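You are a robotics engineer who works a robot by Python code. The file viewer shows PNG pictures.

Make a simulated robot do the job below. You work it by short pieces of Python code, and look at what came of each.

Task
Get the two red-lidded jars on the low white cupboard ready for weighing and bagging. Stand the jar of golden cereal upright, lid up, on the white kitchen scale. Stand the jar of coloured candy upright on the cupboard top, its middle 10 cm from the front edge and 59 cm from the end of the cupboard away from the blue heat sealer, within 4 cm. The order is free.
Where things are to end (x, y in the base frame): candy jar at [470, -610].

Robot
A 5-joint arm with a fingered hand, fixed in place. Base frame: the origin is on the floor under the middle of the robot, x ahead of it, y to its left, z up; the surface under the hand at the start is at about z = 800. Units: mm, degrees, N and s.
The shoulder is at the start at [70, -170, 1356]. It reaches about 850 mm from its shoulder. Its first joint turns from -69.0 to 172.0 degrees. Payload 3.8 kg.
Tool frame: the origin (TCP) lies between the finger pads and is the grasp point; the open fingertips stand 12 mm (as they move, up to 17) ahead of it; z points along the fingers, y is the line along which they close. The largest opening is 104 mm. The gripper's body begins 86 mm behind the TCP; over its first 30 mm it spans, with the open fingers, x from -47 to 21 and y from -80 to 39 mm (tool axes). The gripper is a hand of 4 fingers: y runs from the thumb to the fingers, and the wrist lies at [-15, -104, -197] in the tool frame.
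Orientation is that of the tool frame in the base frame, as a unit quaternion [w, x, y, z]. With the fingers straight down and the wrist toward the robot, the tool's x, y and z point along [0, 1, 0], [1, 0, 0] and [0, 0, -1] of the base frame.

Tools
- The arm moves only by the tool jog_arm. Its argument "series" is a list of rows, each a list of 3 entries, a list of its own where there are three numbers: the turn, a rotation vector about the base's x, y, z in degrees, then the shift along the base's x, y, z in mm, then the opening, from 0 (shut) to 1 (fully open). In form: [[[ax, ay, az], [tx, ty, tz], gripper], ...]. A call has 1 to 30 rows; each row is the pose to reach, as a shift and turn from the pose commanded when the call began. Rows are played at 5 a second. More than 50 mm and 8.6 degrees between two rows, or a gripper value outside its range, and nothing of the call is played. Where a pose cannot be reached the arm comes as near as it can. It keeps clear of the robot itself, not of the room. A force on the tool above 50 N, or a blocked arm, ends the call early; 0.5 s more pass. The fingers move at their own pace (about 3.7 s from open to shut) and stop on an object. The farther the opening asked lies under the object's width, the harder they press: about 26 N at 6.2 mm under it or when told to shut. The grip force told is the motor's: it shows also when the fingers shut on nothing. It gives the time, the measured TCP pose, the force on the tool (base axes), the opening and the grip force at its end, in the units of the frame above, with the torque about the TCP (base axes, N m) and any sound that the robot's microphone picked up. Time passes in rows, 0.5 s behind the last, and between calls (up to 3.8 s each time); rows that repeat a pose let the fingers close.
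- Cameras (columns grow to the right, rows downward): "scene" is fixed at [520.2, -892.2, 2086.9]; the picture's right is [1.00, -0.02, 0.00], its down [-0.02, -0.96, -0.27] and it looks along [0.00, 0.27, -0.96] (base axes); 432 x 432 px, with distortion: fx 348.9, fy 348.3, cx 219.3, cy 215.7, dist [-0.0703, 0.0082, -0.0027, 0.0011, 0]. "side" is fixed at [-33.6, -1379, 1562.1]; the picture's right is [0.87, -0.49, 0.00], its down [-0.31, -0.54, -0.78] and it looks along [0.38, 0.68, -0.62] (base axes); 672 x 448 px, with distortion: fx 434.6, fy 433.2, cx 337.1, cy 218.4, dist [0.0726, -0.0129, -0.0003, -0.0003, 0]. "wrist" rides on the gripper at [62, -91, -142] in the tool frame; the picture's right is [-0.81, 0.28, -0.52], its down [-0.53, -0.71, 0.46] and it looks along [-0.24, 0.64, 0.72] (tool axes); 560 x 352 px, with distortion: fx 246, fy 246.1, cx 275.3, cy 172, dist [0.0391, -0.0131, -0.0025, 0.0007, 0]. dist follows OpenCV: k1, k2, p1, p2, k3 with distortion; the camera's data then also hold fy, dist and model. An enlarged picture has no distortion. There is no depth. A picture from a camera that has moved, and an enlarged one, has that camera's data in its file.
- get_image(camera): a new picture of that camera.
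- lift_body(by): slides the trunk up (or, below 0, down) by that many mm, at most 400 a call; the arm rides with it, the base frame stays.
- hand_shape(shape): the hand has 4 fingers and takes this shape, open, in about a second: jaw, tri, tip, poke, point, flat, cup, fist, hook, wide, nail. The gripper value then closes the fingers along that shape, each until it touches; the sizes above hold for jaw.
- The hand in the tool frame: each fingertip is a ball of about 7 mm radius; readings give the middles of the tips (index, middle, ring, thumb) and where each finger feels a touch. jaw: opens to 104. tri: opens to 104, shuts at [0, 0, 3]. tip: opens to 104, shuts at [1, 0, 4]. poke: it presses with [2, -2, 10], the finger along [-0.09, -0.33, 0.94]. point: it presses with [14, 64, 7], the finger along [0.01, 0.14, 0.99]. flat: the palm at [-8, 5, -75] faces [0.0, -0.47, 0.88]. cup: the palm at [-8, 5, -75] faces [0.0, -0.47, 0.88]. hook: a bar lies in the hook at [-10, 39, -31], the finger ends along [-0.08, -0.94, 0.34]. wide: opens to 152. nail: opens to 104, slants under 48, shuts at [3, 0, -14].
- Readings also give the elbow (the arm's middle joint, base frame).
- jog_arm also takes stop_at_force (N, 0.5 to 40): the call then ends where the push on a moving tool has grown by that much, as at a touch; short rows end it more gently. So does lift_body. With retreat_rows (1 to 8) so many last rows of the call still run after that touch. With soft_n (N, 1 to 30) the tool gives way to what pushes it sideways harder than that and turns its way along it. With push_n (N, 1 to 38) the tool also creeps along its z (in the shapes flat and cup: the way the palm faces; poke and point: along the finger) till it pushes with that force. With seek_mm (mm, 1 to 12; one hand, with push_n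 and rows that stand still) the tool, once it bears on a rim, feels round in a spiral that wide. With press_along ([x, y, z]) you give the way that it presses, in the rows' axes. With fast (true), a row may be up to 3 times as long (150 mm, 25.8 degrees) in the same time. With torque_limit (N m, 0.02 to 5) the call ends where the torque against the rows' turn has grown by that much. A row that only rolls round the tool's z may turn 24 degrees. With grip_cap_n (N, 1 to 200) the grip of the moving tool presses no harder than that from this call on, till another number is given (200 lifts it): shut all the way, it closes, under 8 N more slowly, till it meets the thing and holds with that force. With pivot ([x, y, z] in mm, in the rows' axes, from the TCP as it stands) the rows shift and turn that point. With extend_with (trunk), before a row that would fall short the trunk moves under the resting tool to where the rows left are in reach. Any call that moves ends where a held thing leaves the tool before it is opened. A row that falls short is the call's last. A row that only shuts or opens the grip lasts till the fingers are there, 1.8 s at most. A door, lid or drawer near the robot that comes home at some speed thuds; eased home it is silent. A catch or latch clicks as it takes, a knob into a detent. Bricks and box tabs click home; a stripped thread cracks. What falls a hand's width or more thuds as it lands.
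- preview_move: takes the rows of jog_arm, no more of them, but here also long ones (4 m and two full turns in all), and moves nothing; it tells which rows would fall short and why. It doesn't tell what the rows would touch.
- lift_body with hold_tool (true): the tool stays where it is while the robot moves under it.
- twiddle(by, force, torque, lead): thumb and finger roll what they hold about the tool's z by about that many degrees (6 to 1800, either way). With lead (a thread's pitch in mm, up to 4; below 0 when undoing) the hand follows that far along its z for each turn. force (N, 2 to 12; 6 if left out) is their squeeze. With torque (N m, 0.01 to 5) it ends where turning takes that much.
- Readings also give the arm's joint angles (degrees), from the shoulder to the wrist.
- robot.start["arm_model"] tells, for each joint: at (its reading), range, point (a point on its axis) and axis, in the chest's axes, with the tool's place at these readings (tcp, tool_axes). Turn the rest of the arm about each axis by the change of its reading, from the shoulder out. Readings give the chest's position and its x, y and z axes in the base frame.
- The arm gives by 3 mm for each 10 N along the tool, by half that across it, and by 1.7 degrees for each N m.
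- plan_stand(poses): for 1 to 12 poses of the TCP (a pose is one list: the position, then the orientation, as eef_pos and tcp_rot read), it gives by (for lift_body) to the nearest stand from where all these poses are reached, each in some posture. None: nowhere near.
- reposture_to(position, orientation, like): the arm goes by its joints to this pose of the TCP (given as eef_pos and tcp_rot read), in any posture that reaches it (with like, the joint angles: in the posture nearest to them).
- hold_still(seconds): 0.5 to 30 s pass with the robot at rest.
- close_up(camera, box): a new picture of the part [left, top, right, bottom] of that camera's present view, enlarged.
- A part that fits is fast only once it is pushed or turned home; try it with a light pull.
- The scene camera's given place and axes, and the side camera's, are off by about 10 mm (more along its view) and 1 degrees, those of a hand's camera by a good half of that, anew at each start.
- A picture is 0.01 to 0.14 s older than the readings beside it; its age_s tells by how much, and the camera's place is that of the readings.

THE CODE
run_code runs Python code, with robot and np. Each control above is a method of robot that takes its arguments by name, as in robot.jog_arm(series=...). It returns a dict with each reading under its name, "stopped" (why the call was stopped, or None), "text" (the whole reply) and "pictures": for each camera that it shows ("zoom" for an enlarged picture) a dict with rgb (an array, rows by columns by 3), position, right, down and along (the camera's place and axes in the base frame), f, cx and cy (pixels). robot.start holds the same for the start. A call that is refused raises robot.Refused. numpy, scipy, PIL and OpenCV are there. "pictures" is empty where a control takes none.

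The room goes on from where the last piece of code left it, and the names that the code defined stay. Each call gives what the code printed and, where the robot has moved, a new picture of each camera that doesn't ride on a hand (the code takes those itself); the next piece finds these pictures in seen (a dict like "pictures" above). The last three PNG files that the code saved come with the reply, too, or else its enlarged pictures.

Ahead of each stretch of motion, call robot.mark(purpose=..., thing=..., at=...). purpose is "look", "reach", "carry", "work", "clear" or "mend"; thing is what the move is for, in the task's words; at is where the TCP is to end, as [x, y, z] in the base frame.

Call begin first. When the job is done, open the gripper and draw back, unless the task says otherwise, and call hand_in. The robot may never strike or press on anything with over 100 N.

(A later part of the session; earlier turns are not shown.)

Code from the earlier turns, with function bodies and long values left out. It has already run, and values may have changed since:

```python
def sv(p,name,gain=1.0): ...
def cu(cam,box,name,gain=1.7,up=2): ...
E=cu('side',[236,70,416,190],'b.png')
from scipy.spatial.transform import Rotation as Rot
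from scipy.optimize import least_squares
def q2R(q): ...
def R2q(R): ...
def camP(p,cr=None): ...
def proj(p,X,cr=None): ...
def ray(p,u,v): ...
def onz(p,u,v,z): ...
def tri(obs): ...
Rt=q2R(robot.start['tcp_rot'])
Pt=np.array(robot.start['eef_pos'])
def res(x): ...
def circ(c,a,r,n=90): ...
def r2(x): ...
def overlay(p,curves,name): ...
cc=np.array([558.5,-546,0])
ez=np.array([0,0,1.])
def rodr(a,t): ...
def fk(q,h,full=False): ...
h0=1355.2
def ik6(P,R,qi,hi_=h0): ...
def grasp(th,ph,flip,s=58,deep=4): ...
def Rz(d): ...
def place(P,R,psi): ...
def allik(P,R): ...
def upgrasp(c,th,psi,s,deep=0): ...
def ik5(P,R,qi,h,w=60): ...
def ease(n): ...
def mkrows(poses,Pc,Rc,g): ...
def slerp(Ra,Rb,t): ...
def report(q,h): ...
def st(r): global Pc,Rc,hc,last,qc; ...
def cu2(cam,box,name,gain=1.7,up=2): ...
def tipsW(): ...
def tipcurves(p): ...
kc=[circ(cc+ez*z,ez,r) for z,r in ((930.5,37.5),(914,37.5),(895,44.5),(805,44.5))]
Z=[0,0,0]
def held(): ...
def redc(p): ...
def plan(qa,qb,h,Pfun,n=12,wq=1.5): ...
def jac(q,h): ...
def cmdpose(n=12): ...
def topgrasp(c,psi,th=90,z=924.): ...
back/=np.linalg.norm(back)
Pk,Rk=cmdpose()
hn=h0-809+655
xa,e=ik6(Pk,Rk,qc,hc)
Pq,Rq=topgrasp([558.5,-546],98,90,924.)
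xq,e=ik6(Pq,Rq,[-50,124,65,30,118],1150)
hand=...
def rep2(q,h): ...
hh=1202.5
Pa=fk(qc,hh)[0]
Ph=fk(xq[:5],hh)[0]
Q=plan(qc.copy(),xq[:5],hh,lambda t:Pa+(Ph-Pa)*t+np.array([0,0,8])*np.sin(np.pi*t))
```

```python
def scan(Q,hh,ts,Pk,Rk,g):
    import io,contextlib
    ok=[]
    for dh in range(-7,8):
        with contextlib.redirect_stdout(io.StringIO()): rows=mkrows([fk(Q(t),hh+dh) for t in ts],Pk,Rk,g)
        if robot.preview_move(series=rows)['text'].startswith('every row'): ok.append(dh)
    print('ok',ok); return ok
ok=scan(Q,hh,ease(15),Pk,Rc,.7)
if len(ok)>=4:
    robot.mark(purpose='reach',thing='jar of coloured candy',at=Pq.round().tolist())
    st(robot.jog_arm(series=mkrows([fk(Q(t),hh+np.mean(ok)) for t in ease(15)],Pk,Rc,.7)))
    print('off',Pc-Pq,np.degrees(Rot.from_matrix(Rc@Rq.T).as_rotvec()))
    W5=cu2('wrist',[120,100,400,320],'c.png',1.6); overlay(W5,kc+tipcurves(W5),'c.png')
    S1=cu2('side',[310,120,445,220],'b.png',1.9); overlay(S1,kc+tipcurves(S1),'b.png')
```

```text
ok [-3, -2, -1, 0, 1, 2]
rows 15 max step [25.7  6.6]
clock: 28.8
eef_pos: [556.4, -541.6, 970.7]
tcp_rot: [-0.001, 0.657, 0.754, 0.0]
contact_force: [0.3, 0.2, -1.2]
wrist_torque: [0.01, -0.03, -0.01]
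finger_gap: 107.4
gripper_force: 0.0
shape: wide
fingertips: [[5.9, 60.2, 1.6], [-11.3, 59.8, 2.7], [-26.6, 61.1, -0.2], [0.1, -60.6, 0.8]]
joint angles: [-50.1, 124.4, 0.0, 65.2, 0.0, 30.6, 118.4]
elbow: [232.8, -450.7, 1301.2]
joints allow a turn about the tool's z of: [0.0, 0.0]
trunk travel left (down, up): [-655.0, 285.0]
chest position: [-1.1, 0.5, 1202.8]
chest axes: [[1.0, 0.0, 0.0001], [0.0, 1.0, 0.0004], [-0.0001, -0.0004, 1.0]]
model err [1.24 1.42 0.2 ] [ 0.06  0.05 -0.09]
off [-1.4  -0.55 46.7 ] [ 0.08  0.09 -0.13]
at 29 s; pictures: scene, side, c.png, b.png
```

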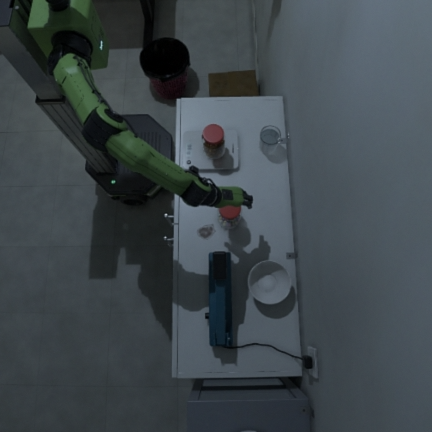

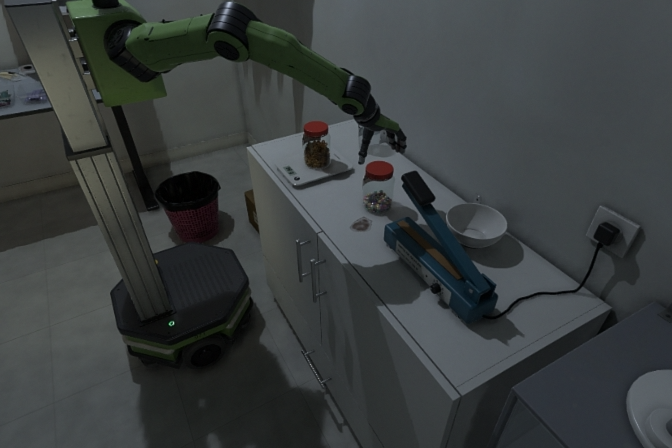

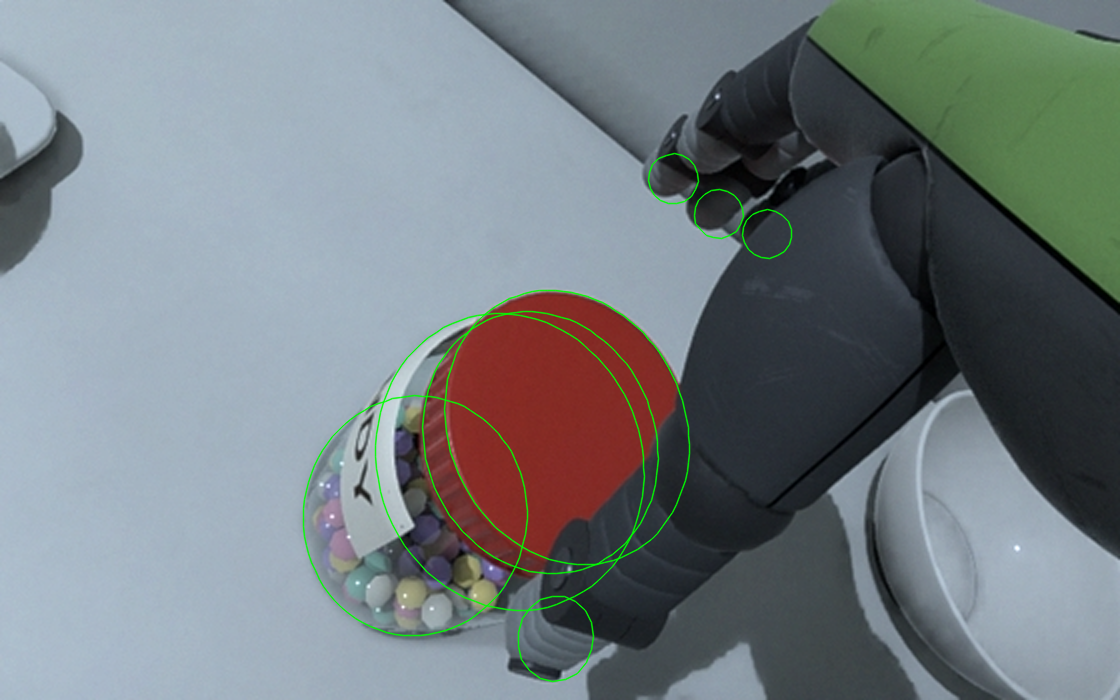

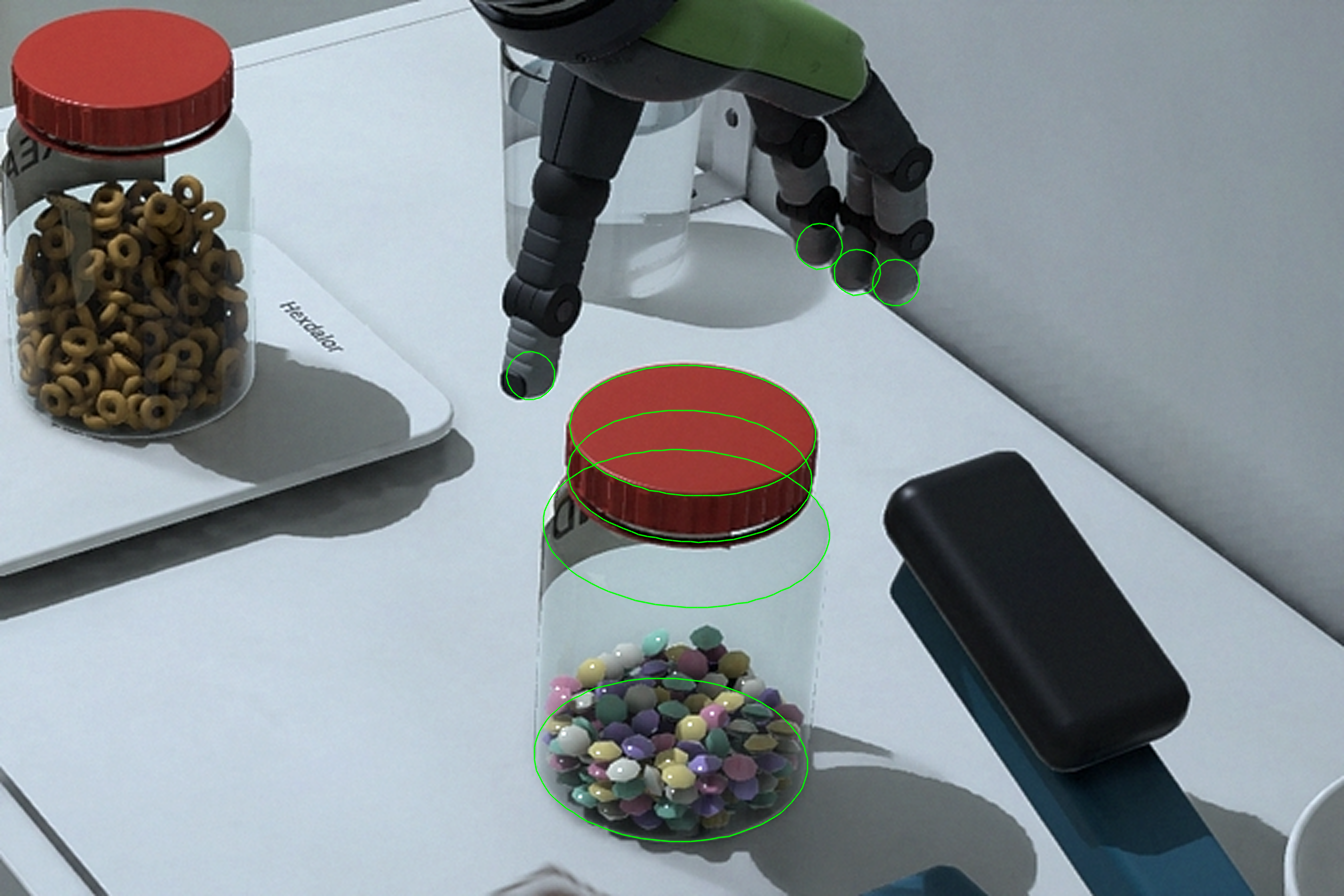

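```python
st(robot.lift_body(by=float(925.3-Pc[2])))
st(robot.jog_arm(series=[[Z,Z,0.0]]))
W6=cu2('wrist',[120,100,400,320],'c.png',1.6); overlay(W6,kc+tipcurves(W6),'c.png')
S1=cu2('side',[310,125,445,225],'b.png',1.9); overlay(S1,kc[-1:],'b.png')
```

```text
clock: 29.8
eef_pos: [557.2, -542.1, 925.1]
tcp_rot: [-0.001, 0.657, 0.754, 0.001]
contact_force: [-0.3, 0.9, 0.3]
wrist_torque: [0.02, -0.01, -0.03]
finger_gap: 107.4
gripper_force: 0.0
shape: wide
fingertips: [[5.9, 60.2, 1.6], [-11.3, 59.8, 2.7], [-26.6, 61.1, -0.2], [0.1, -60.6, 0.8]]
joint angles: [-50.0, 124.3, 0.0, 65.1, 0.0, 30.8, 118.4]
elbow: [236.3, -448.1, 1259.1]
trunk travel left (down, up): [-610.0, 330.0]
chest position: [0.9, 0.3, 1157.3]
chest axes: [[1.0, 0.0, -0.0002], [0.0, 1.0, 0.0005], [0.0002, -0.0005, 1.0]]
model err [0.15 1.49 1.02] [ 0.1   0.09 -0.11]
clock: 32.1
eef_pos: [556.9, -541.8, 925.2]
tcp_rot: [-0.001, 0.657, 0.754, 0.001]
contact_force: [0.6, 0.4, -0.4]
mean force: [0.07, -0.09, -0.22]
wrist_torque: [-0.05, 0.07, -0.02]
finger_gap: 68.8
gripper_force: 26.0
shape: wide
fingertips: [[6.4, 39.3, 3.9], [-10.7, 41.9, 3.7], [-28.1, 37.6, 0.4], [0.4, -41.3, 3.9]]
touch: [[6.1, 35.1, 4.6], [-10.0, 37.3, 3.6], [-26.0, 32.4, 0.1], [-0.4, -38.1, 3.6]]
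joint angles: [-50.1, 124.3, 0.0, 65.2, 0.0, 30.6, 118.4]
elbow: [237.3, -449.6, 1257.1]
joints allow a turn about the tool's z of: [0.0, 0.0]
trunk travel left (down, up): [-610.0, 330.0]
chest position: [-0.2, -1.3, 1157.1]
chest axes: [[1.0, 0.0, -0.0001], [0.0, 1.0, 0.0003], [0.0001, -0.0003, 1.0]]
model err [ 0.24  1.23 -0.41] [ 0.03  0.13 -0.16]
at 32 s; pictures: scene, side, c.png, b.png
```

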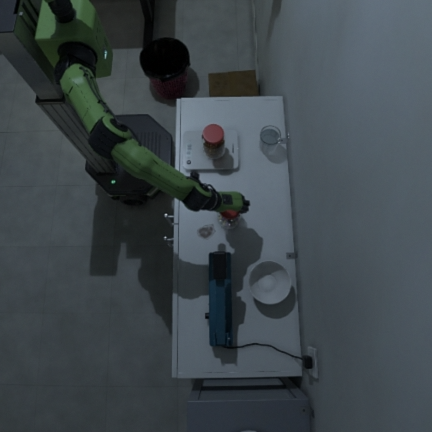

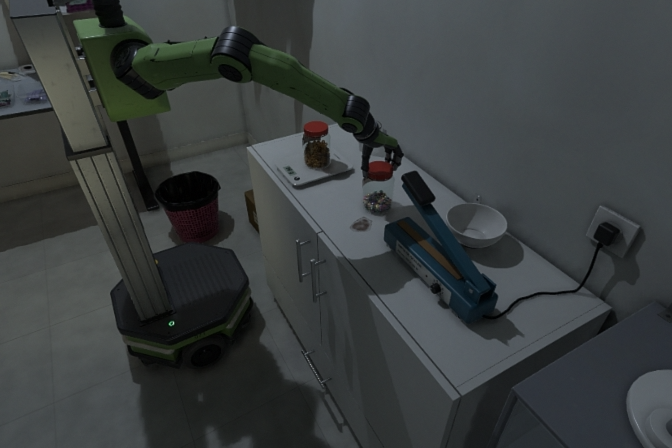

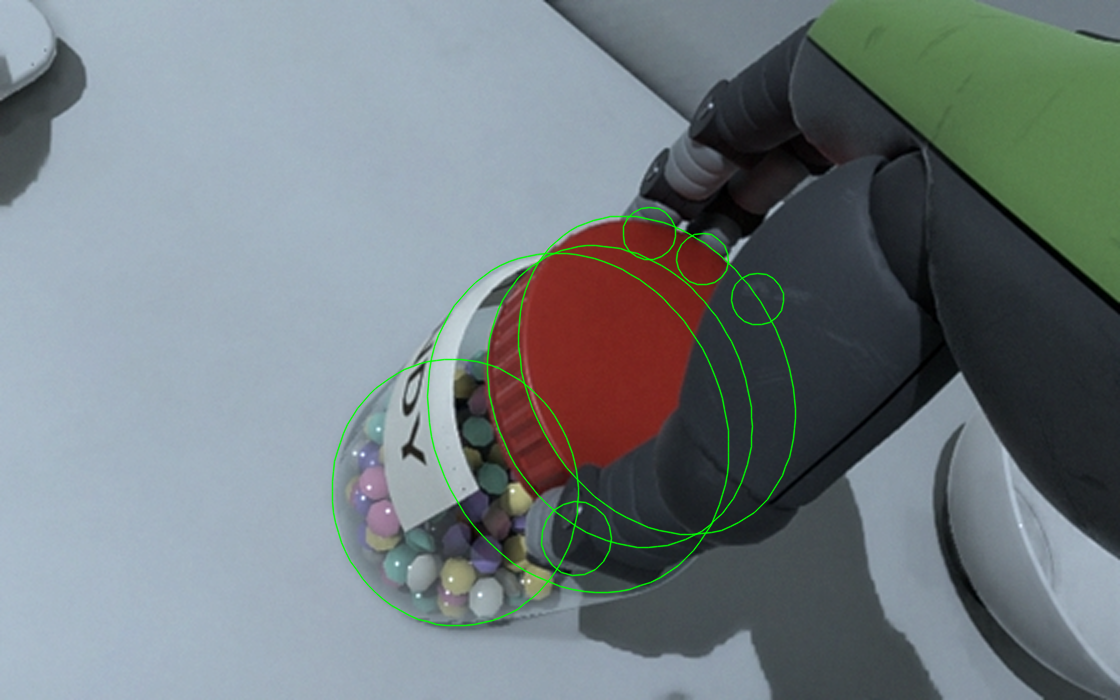

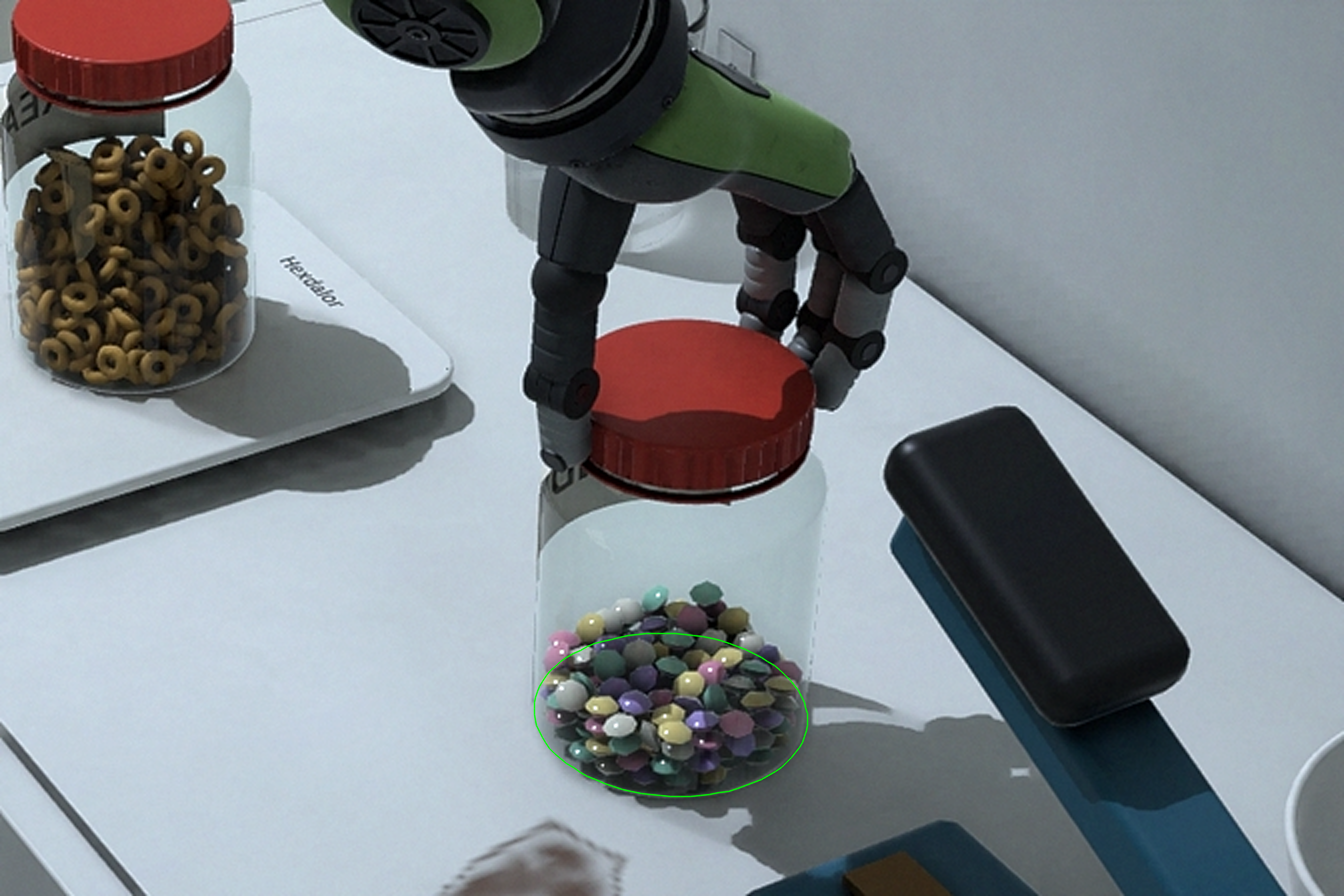

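```python
Pq2,Rq2=Pc.copy(),Rc.copy()
cK=np.array([558.0,-546.3,800.8]); cT=np.array([470,-610,800.8])
def candy_pose(c,dpsi): return c+Rz(dpsi)@(Pq2-cK),Rz(dpsi)@Rq2
def solve_level(c,h,x0):
    def r(x):
        P,R=candy_pose(c,x[5]); p,Rr=fk(x[:5],h); return np.r_[p-P,200*Rot.from_matrix(Rr@R.T).as_rotvec()]
    s=least_squares(r,x0); return s.x,np.linalg.norm(s.fun)
xT,e=solve_level(cT,hc,np.r_[-49,113,52,55,92,19]); PT_,RT_=candy_pose(cT,xT[5]); print(xT,e,PT_)
robot.mark(purpose='carry',thing='jar of coloured candy',at=PT_.round().tolist())
st(robot.lift_body(by=25))
kc_t=[(c-Pq2)@Rq2 for c in kc]
W7=cu2('wrist',[120,100,400,320],'c.png',1.6)
S1=cu2('side',[310,125,445,225],'b.png',1.9); overlay(S1,[Pc+c@Rc.T for c in kc_t],'b.png')
Pk,Rk=cmdpose(); xa,e=ik6(Pk,Rc,qc,hc); print(xa,e)
```

```text
[-49.13 113.1   50.71  56.84  91.88  19.34] 2.390517600090811e-12 [ 467.47 -606.12  925.2 ]
clock: 33.1
eef_pos: [557.1, -541.0, 948.4]
tcp_rot: [-0.002, 0.657, 0.754, 0.001]
contact_force: [-0.2, 0.4, -2.3]
wrist_torque: [0.05, 0.03, 0.01]
finger_gap: 66.0
gripper_force: 26.2
shape: wide
fingertips: [[6.4, 39.3, 3.9], [-10.7, 41.9, 3.7], [-28.1, 37.6, 0.4], [1.1, -41.5, 3.2]]
touch: [[6.2, 35.4, 3.9], [-10.1, 36.2, 3.8], [-25.9, 33.3, -0.9], [0.2, -38.5, 3.3]]
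joint angles: [-50.0, 124.3, 0.0, 65.2, 0.0, 30.8, 118.4]
elbow: [235.4, -450.0, 1283.6]
trunk travel left (down, up): [-635.0, 305.0]
chest position: [0.3, -1.1, 1181.6]
chest axes: [[1.0, 0.0, -0.0005], [0.0, 1.0, 0.0009], [0.0005, -0.0009, 1.0]]
model err [0.01 1.06 1.6 ] [ 0.08  0.06 -0.06]
cmd-meas [0.19 0.11 1.99] [-1.2   0.11  0.12] fit 0.41
[ -49.98  124.29   65.     30.96  118.29 1181.09] 4.10417185719369e-12
at 33 s; pictures: scene, side, c.png, b.png
```

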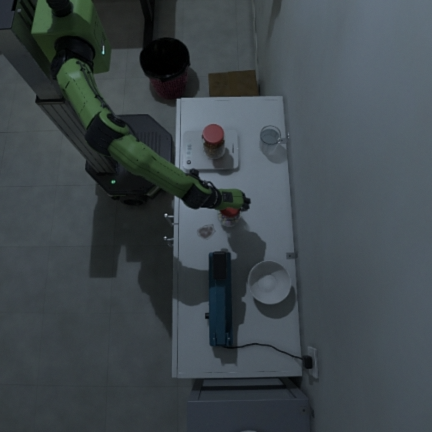

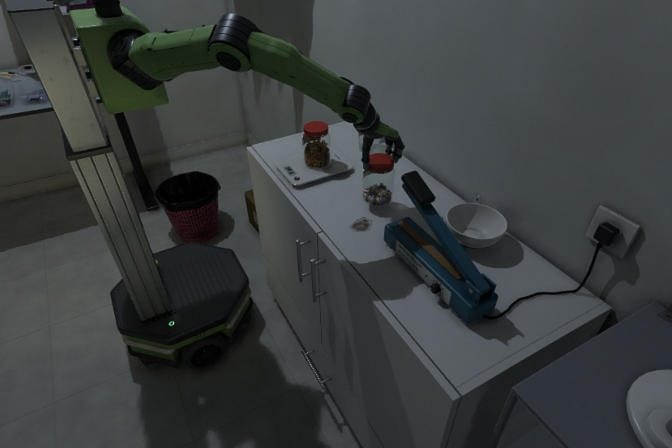

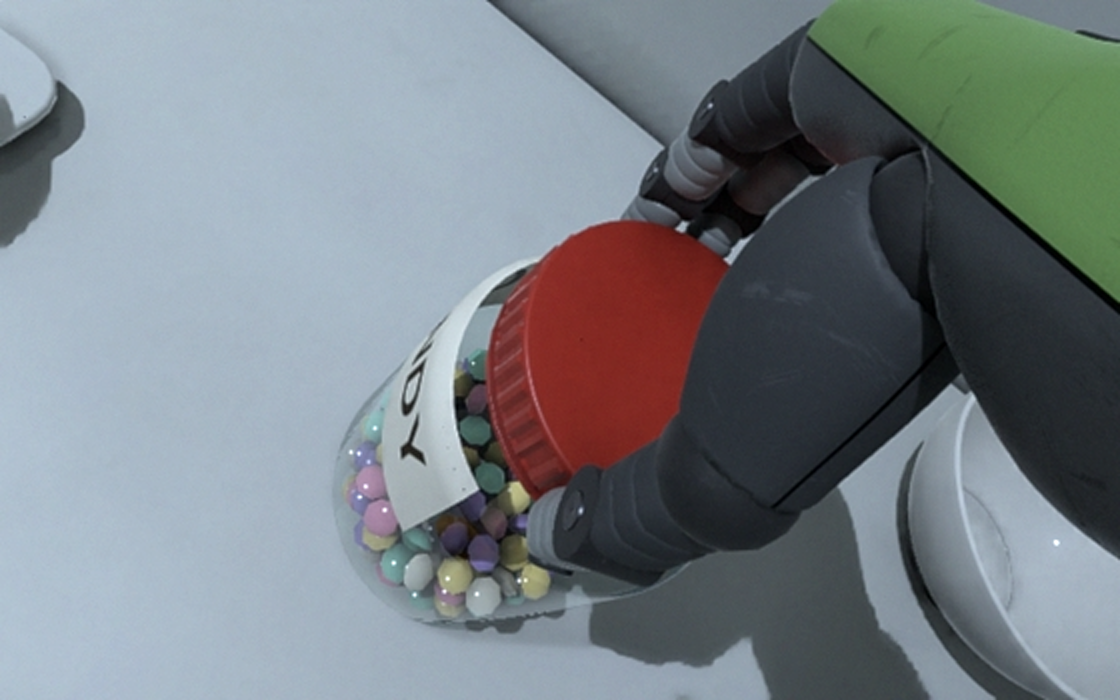

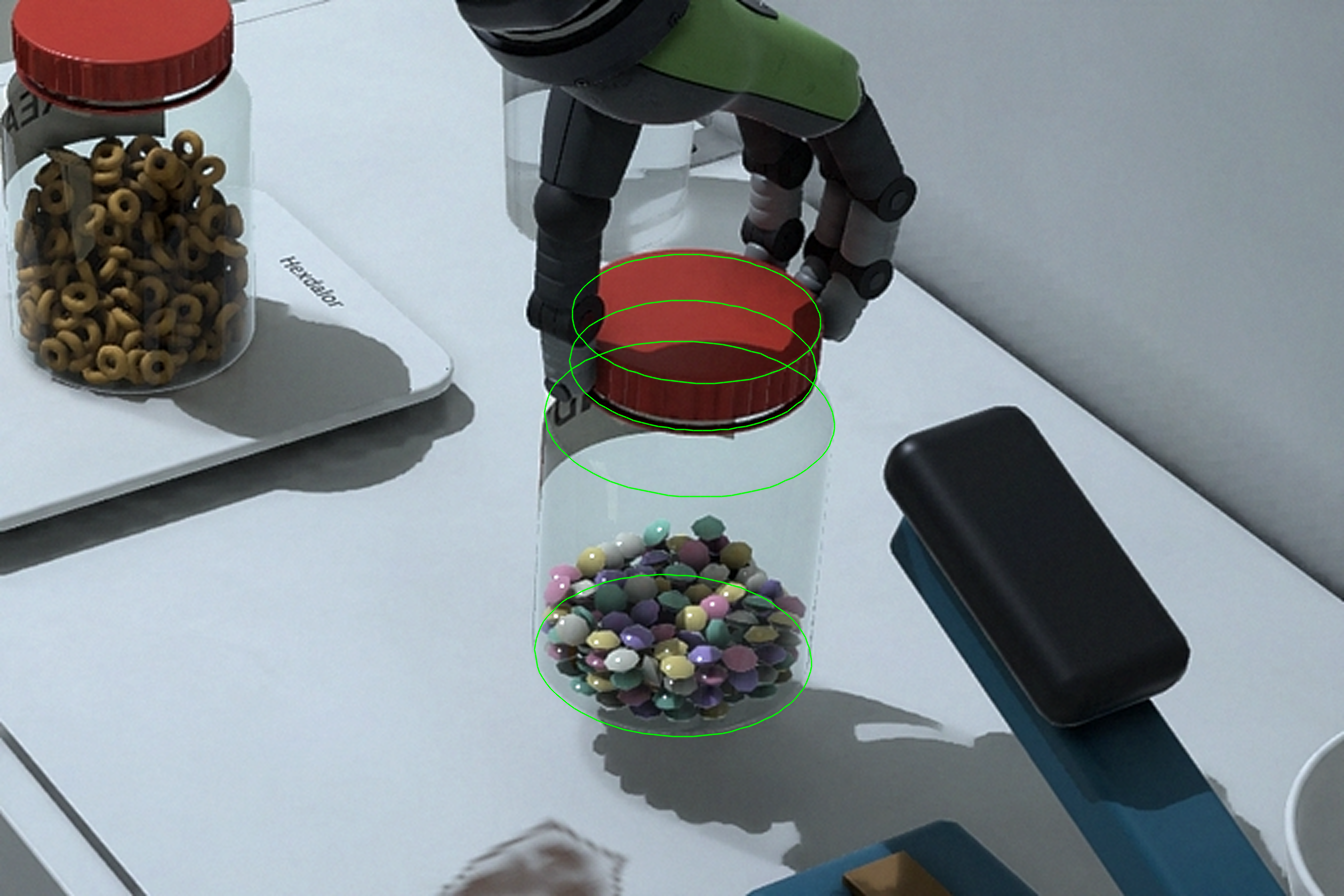

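```python
hh=xa[5]; lift=Pk[2]-Pq2[2]
xs=[solve_level(cK+(cT-cK)*t+ez*lift,hh,np.r_[xa[:5],0]+(xT-np.r_[xa[:5],0])*t)[0] for t in ease(8)]
for x_ in xs: print(x_.round(1),fk(x_[:5],hh)[0].round(1))
Qi=lambda i: xs[i][:5]
ok=scan(Qi,hh,range(8),Pk,Rc,0)
if len(ok)>=4:
    st(robot.jog_arm(series=mkrows([fk(Qi(i),hh+np.mean(ok)) for i in range(8)],Pk,Rc,0)))
    print('off',Pc-PT_,Rc[:,2])
    if np.hypot(*(Pc-PT_)[:2])<5 and not last['stopped']:
        st(robot.lift_body(by=float(Pq2[2]-1.5-Pc[2]),stop_at_force=3))
W7=cu2('wrist',[120,100,400,320],'c.png',1.6)
kT=[c-cc+np.array([470,-610,0]) for c in kc]
S1=cu2('side',[295,145,430,245],'b.png',1.9); overlay(S1,kT[-1:],'b.png')
```

```text
[-49.5 123.1  64.3  32.7 115.7   1.7] [ 550.5 -546.4  950.4]
[-49.  121.4  63.   35.8 112.    4.4] [ 539.9 -553.9  950.4]
[-48.6 119.5  61.   39.9 107.5   7.8] [ 526.7 -563.5  950.4]
[-48.4 117.7  58.6  44.4 103.   11.2] [ 512.  -574.   950.4]
[-48.5 116.1  56.1  48.8  98.9  14.4] [ 497.5 -584.5  950.4]
[-48.7 114.7  53.7  52.6  95.5  16.9] [ 484.3 -594.   950.4]
[-48.9 113.7  51.7  55.5  93.1  18.6] [ 473.8 -601.5  950.4]
[-49.1 113.2  50.5  57.2  91.8  19.6] [ 467.5 -606.1  950.4]
ok [-7, -6, -5, -4, -3, -2, -1, 0, 1, 2, 3, 4, 5, 6, 7]
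rows 8 max step [18.   3.5]
clock: 35.5
eef_pos: [468.2, -606.7, 950.3]
tcp_rot: [0.001, 0.518, 0.856, 0.002]
contact_force: [0.8, -0.3, -1.4]
wrist_torque: [0.02, -0.02, -0.02]
finger_gap: 65.6
gripper_force: 25.2
shape: wide
fingertips: [[5.9, 38.2, 3.9], [-10.7, 41.9, 3.7], [-28.1, 37.6, 0.4], [1.0, -43.4, 2.3]]
touch: [[4.9, 33.8, 4.4], [-9.9, 36.5, 3.0], [-25.2, 32.9, 0.5], [-1.2, -38.3, 2.8]]
joint angles: [-48.9, 113.1, 0.0, 50.7, 0.0, 57.0, 91.6]
elbow: [191.6, -484.2, 1247.6]
joints allow a turn about the tool's z of: [0.0, 0.0]
trunk travel left (down, up): [-635.0, 305.0]
chest position: [-0.1, -0.8, 1181.6]
chest axes: [[1.0, 0.0, -0.0002], [0.0, 1.0, 0.0006], [0.0002, -0.0006, 1.0]]
model err [-0.08  0.86  1.04] [-0.03  0.03 -0.12]
off [ 0.73 -0.58 25.1 ] [ 0.  0. -1.]
clock: 37.7
eef_pos: [468.5, -606.3, 925.0]
tcp_rot: [0.001, 0.519, 0.855, 0.001]
contact_force: [0.5, 0.7, -0.7]
wrist_torque: [0.01, 0.0, 0.0]
finger_gap: 65.7
gripper_force: 26.1
shape: wide
fingertips: [[5.9, 38.2, 3.9], [-11.3, 40.5, 3.6], [-27.7, 37.1, -0.8], [1.2, -43.1, 3.1]]
touch: [[5.4, 33.7, 3.3], [-10.0, 37.3, 3.5], [-25.9, 32.1, -0.3], [0.2, -37.8, 3.3]]
joint angles: [-49.0, 113.1, 0.0, 50.8, 0.0, 56.8, 91.5]
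elbow: [190.5, -479.7, 1218.4]
trunk travel left (down, up): [-608.0, 332.0]
chest position: [0.2, 0.2, 1156.8]
chest axes: [[1.0, 0.0, -0.0002], [0.0, 1.0, 0.0005], [0.0002, -0.0005, 1.0]]
model err [-0.45  0.39  0.46] [-0.05  0.    0.05]
at 38 s; pictures: scene, side, c.png, b.png
```

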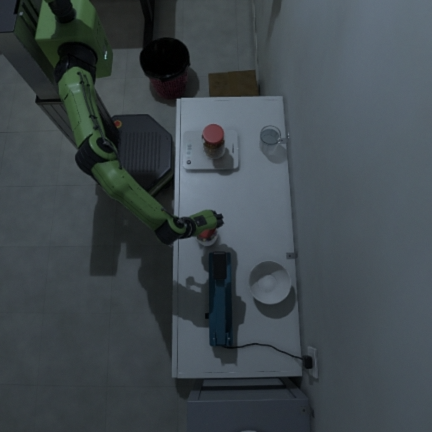

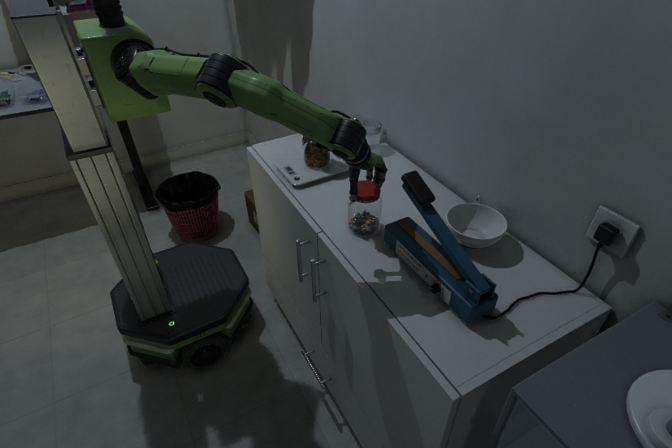

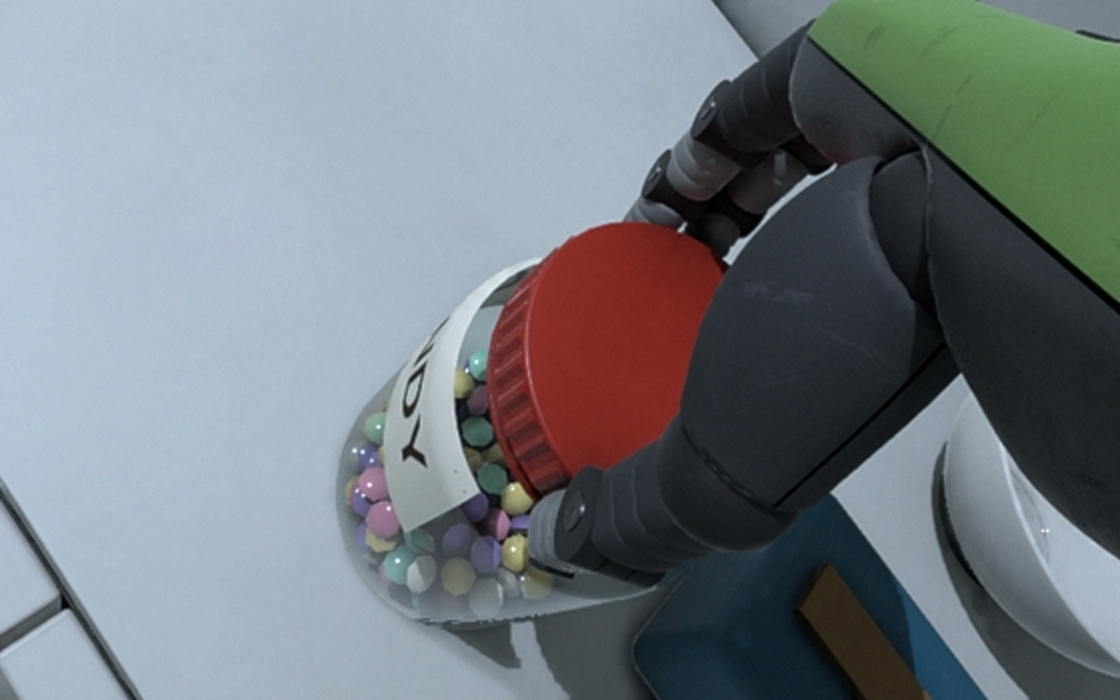

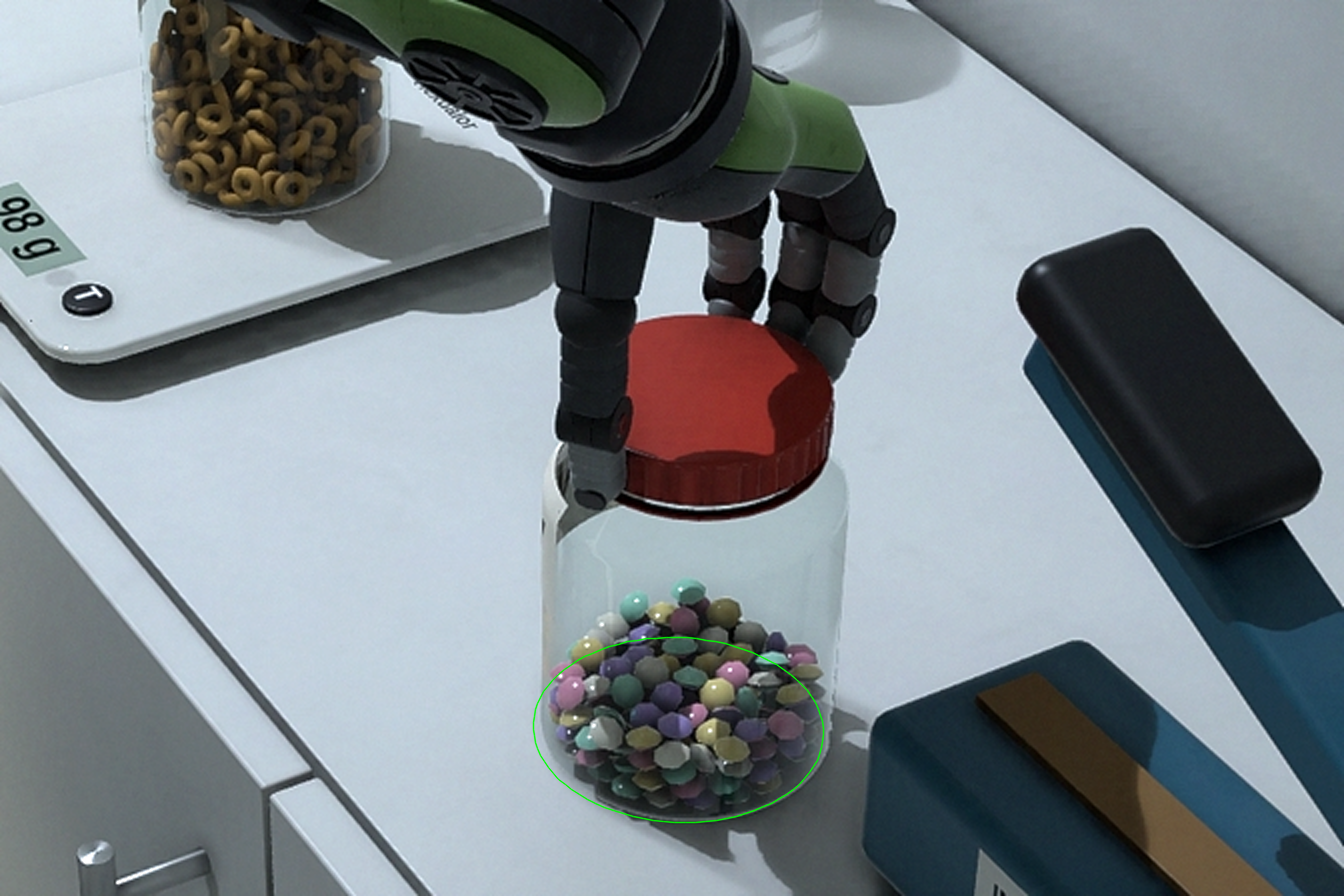

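```python
robot.mark(purpose='clear',thing='jar of coloured candy',at=(Pc+ez*160).round().tolist())
st(robot.jog_arm(series=[[Z,Z,0.75]]))
if 'touch' not in last and last['finger_gap']>95:
    st(robot.lift_body(by=160))
S1=cu2('side',[268,108,468,248],'b.png',1.9)
A1=cu2('scene',[160,110,310,260],'a.png',1.6)
W8=cu2('wrist',[60,60,460,350],'c.png',1.5)
```

```text
clock: 39.1
eef_pos: [468.2, -606.6, 924.8]
tcp_rot: [0.002, 0.519, 0.855, 0.001]
contact_force: [-0.4, -0.2, -0.5]
mean force: [0.03, 0.21, -0.12]
wrist_torque: [-0.01, -0.01, 0.02]
finger_gap: 112.3
gripper_force: 0.1
shape: wide
fingertips: [[6.0, 62.9, 0.0], [-10.6, 63.8, 0.7], [-27.7, 64.4, -2.0], [0.3, -65.6, -1.2]]
joint angles: [-49.0, 113.1, 0.0, 50.8, 0.0, 56.7, 91.5]
elbow: [190.5, -479.7, 1218.4]
joints allow a turn about the tool's z of: [0.0, 0.0]
trunk travel left (down, up): [-608.0, 332.0]
chest position: [-0.0, 0.3, 1156.8]
chest axes: [[1.0, 0.0, 0.0], [0.0, 1.0, 0.0003], [0.0, -0.0003, 1.0]]
model err [0.05 0.36 0.64] [-0.06  0.06 -0.01]
clock: 41.3
eef_pos: [468.4, -605.7, 1084.2]
tcp_rot: [0.001, 0.518, 0.855, 0.001]
contact_force: [-0.9, 0.1, -0.4]
wrist_torque: [0.01, -0.04, -0.01]
finger_gap: 112.3
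gripper_force: 0.0
shape: wide
fingertips: [[6.0, 62.9, 0.0], [-10.6, 63.8, 0.7], [-27.7, 64.4, -2.0], [0.3, -65.6, -1.2]]
joint angles: [-49.0, 113.1, 0.0, 50.9, 0.0, 56.8, 91.5]
elbow: [191.0, -481.8, 1380.0]
trunk travel left (down, up): [-768.0, 172.0]
chest position: [0.1, 0.5, 1316.2]
chest axes: [[1.0, 0.0, 0.0002], [0.0, 1.0, -0.0001], [-0.0002, 0.0001, 1.0]]
model err [-0.42  0.44  0.32] [0.02 0.04 0.02]
at 41 s; pictures: scene, side, b.png, a.png, c.png
```

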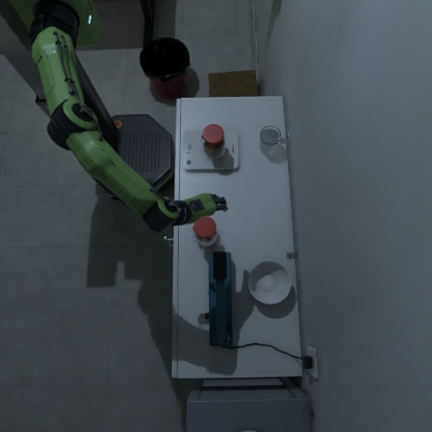

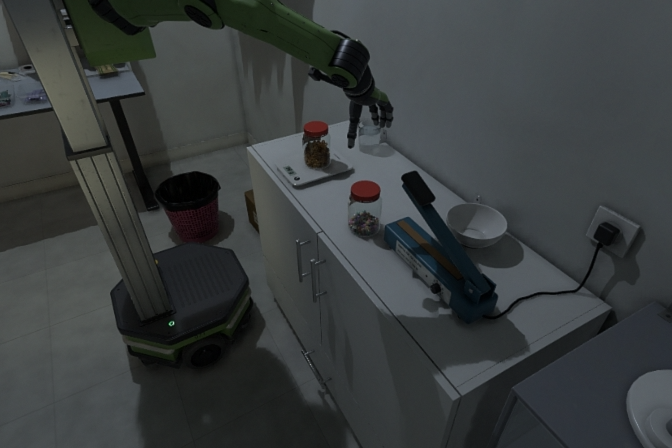

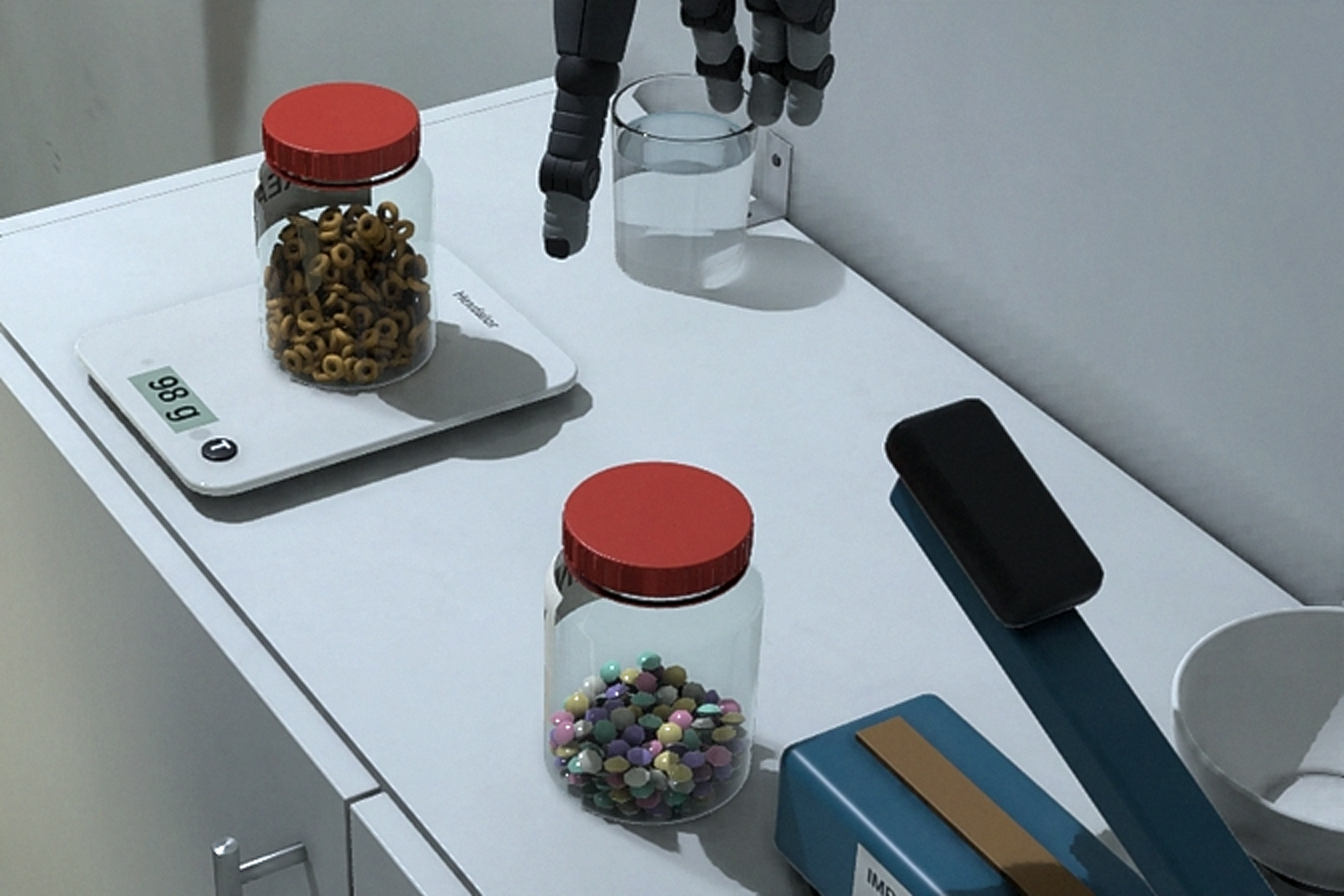

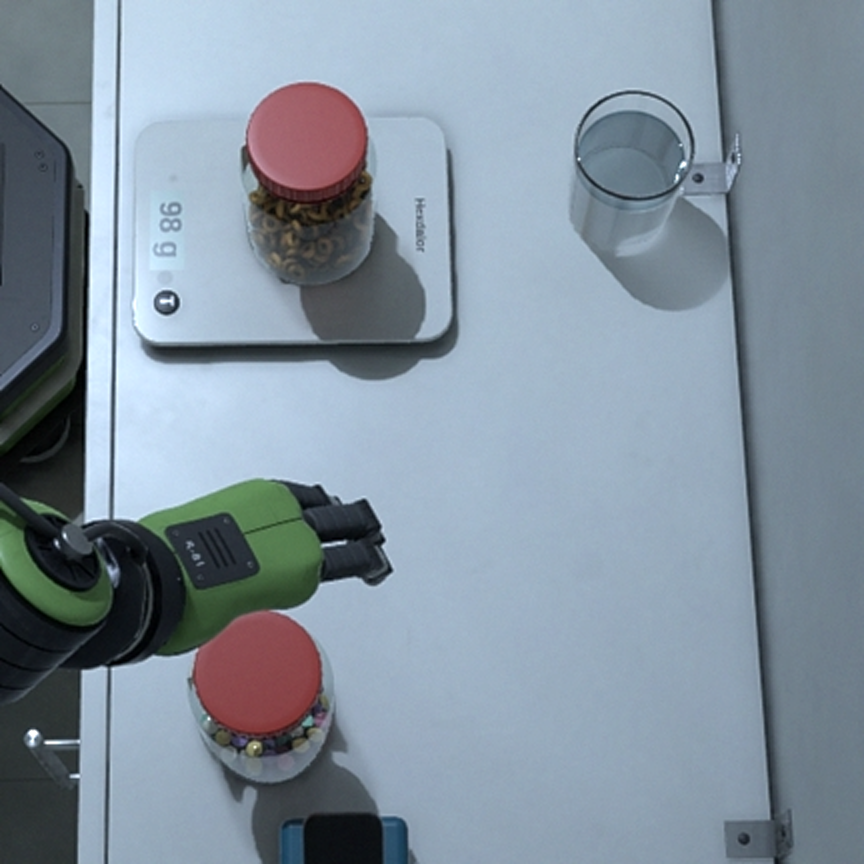

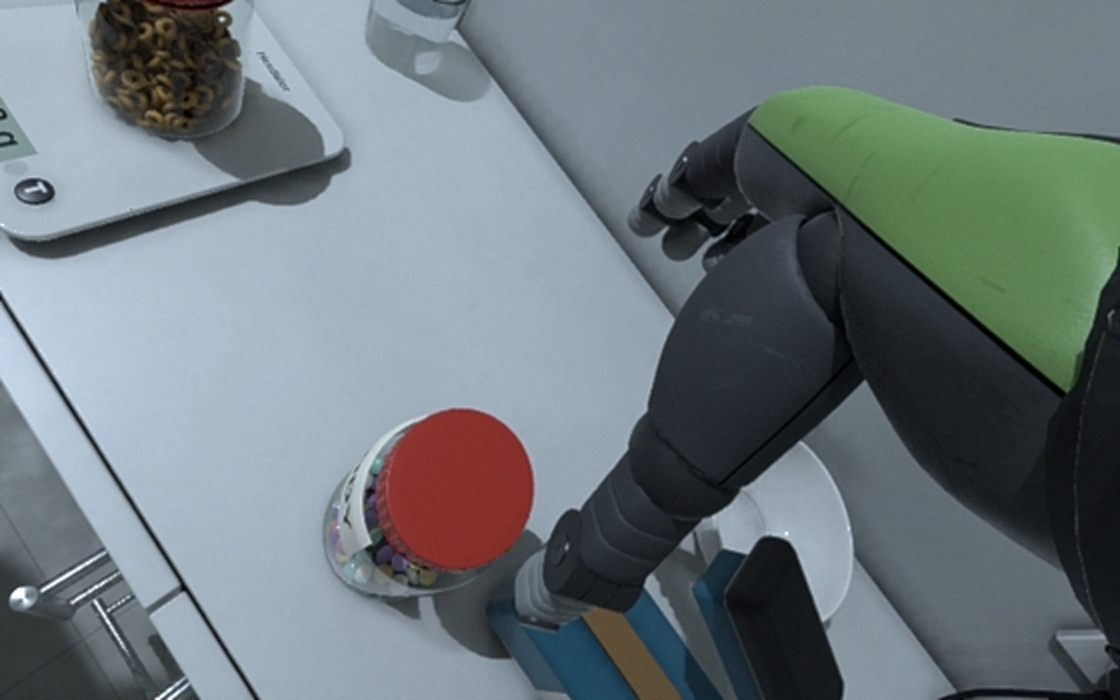

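```python
k=tri([(A1,258,672),(S1,658,515),(W8,461,489)]); print('candy lid',k,'from front',k[0]-369,'from end',-22.6-k[1])
print('cereal lid',tri([(A1,307,137),(S1,341,118)]))
print('T button',tri([(A1,167,302),(S1,219,448)]),'glass',tri([(A1,634,145),(S1,685,107)]))
```

```text
candy lid [ 470.29 -612.59  930.87] from front 101.28526009695287 from end 589.9853338169634
cereal lid [ 503.98 -271.57  948.48]
T button [ 404.93 -325.17  820.76] glass [ 717.4  -251.12  892.94]
at 41 s; pictures: none, as the robot has not moved
```

Request:
hand_in()

```text
Handed in.
```

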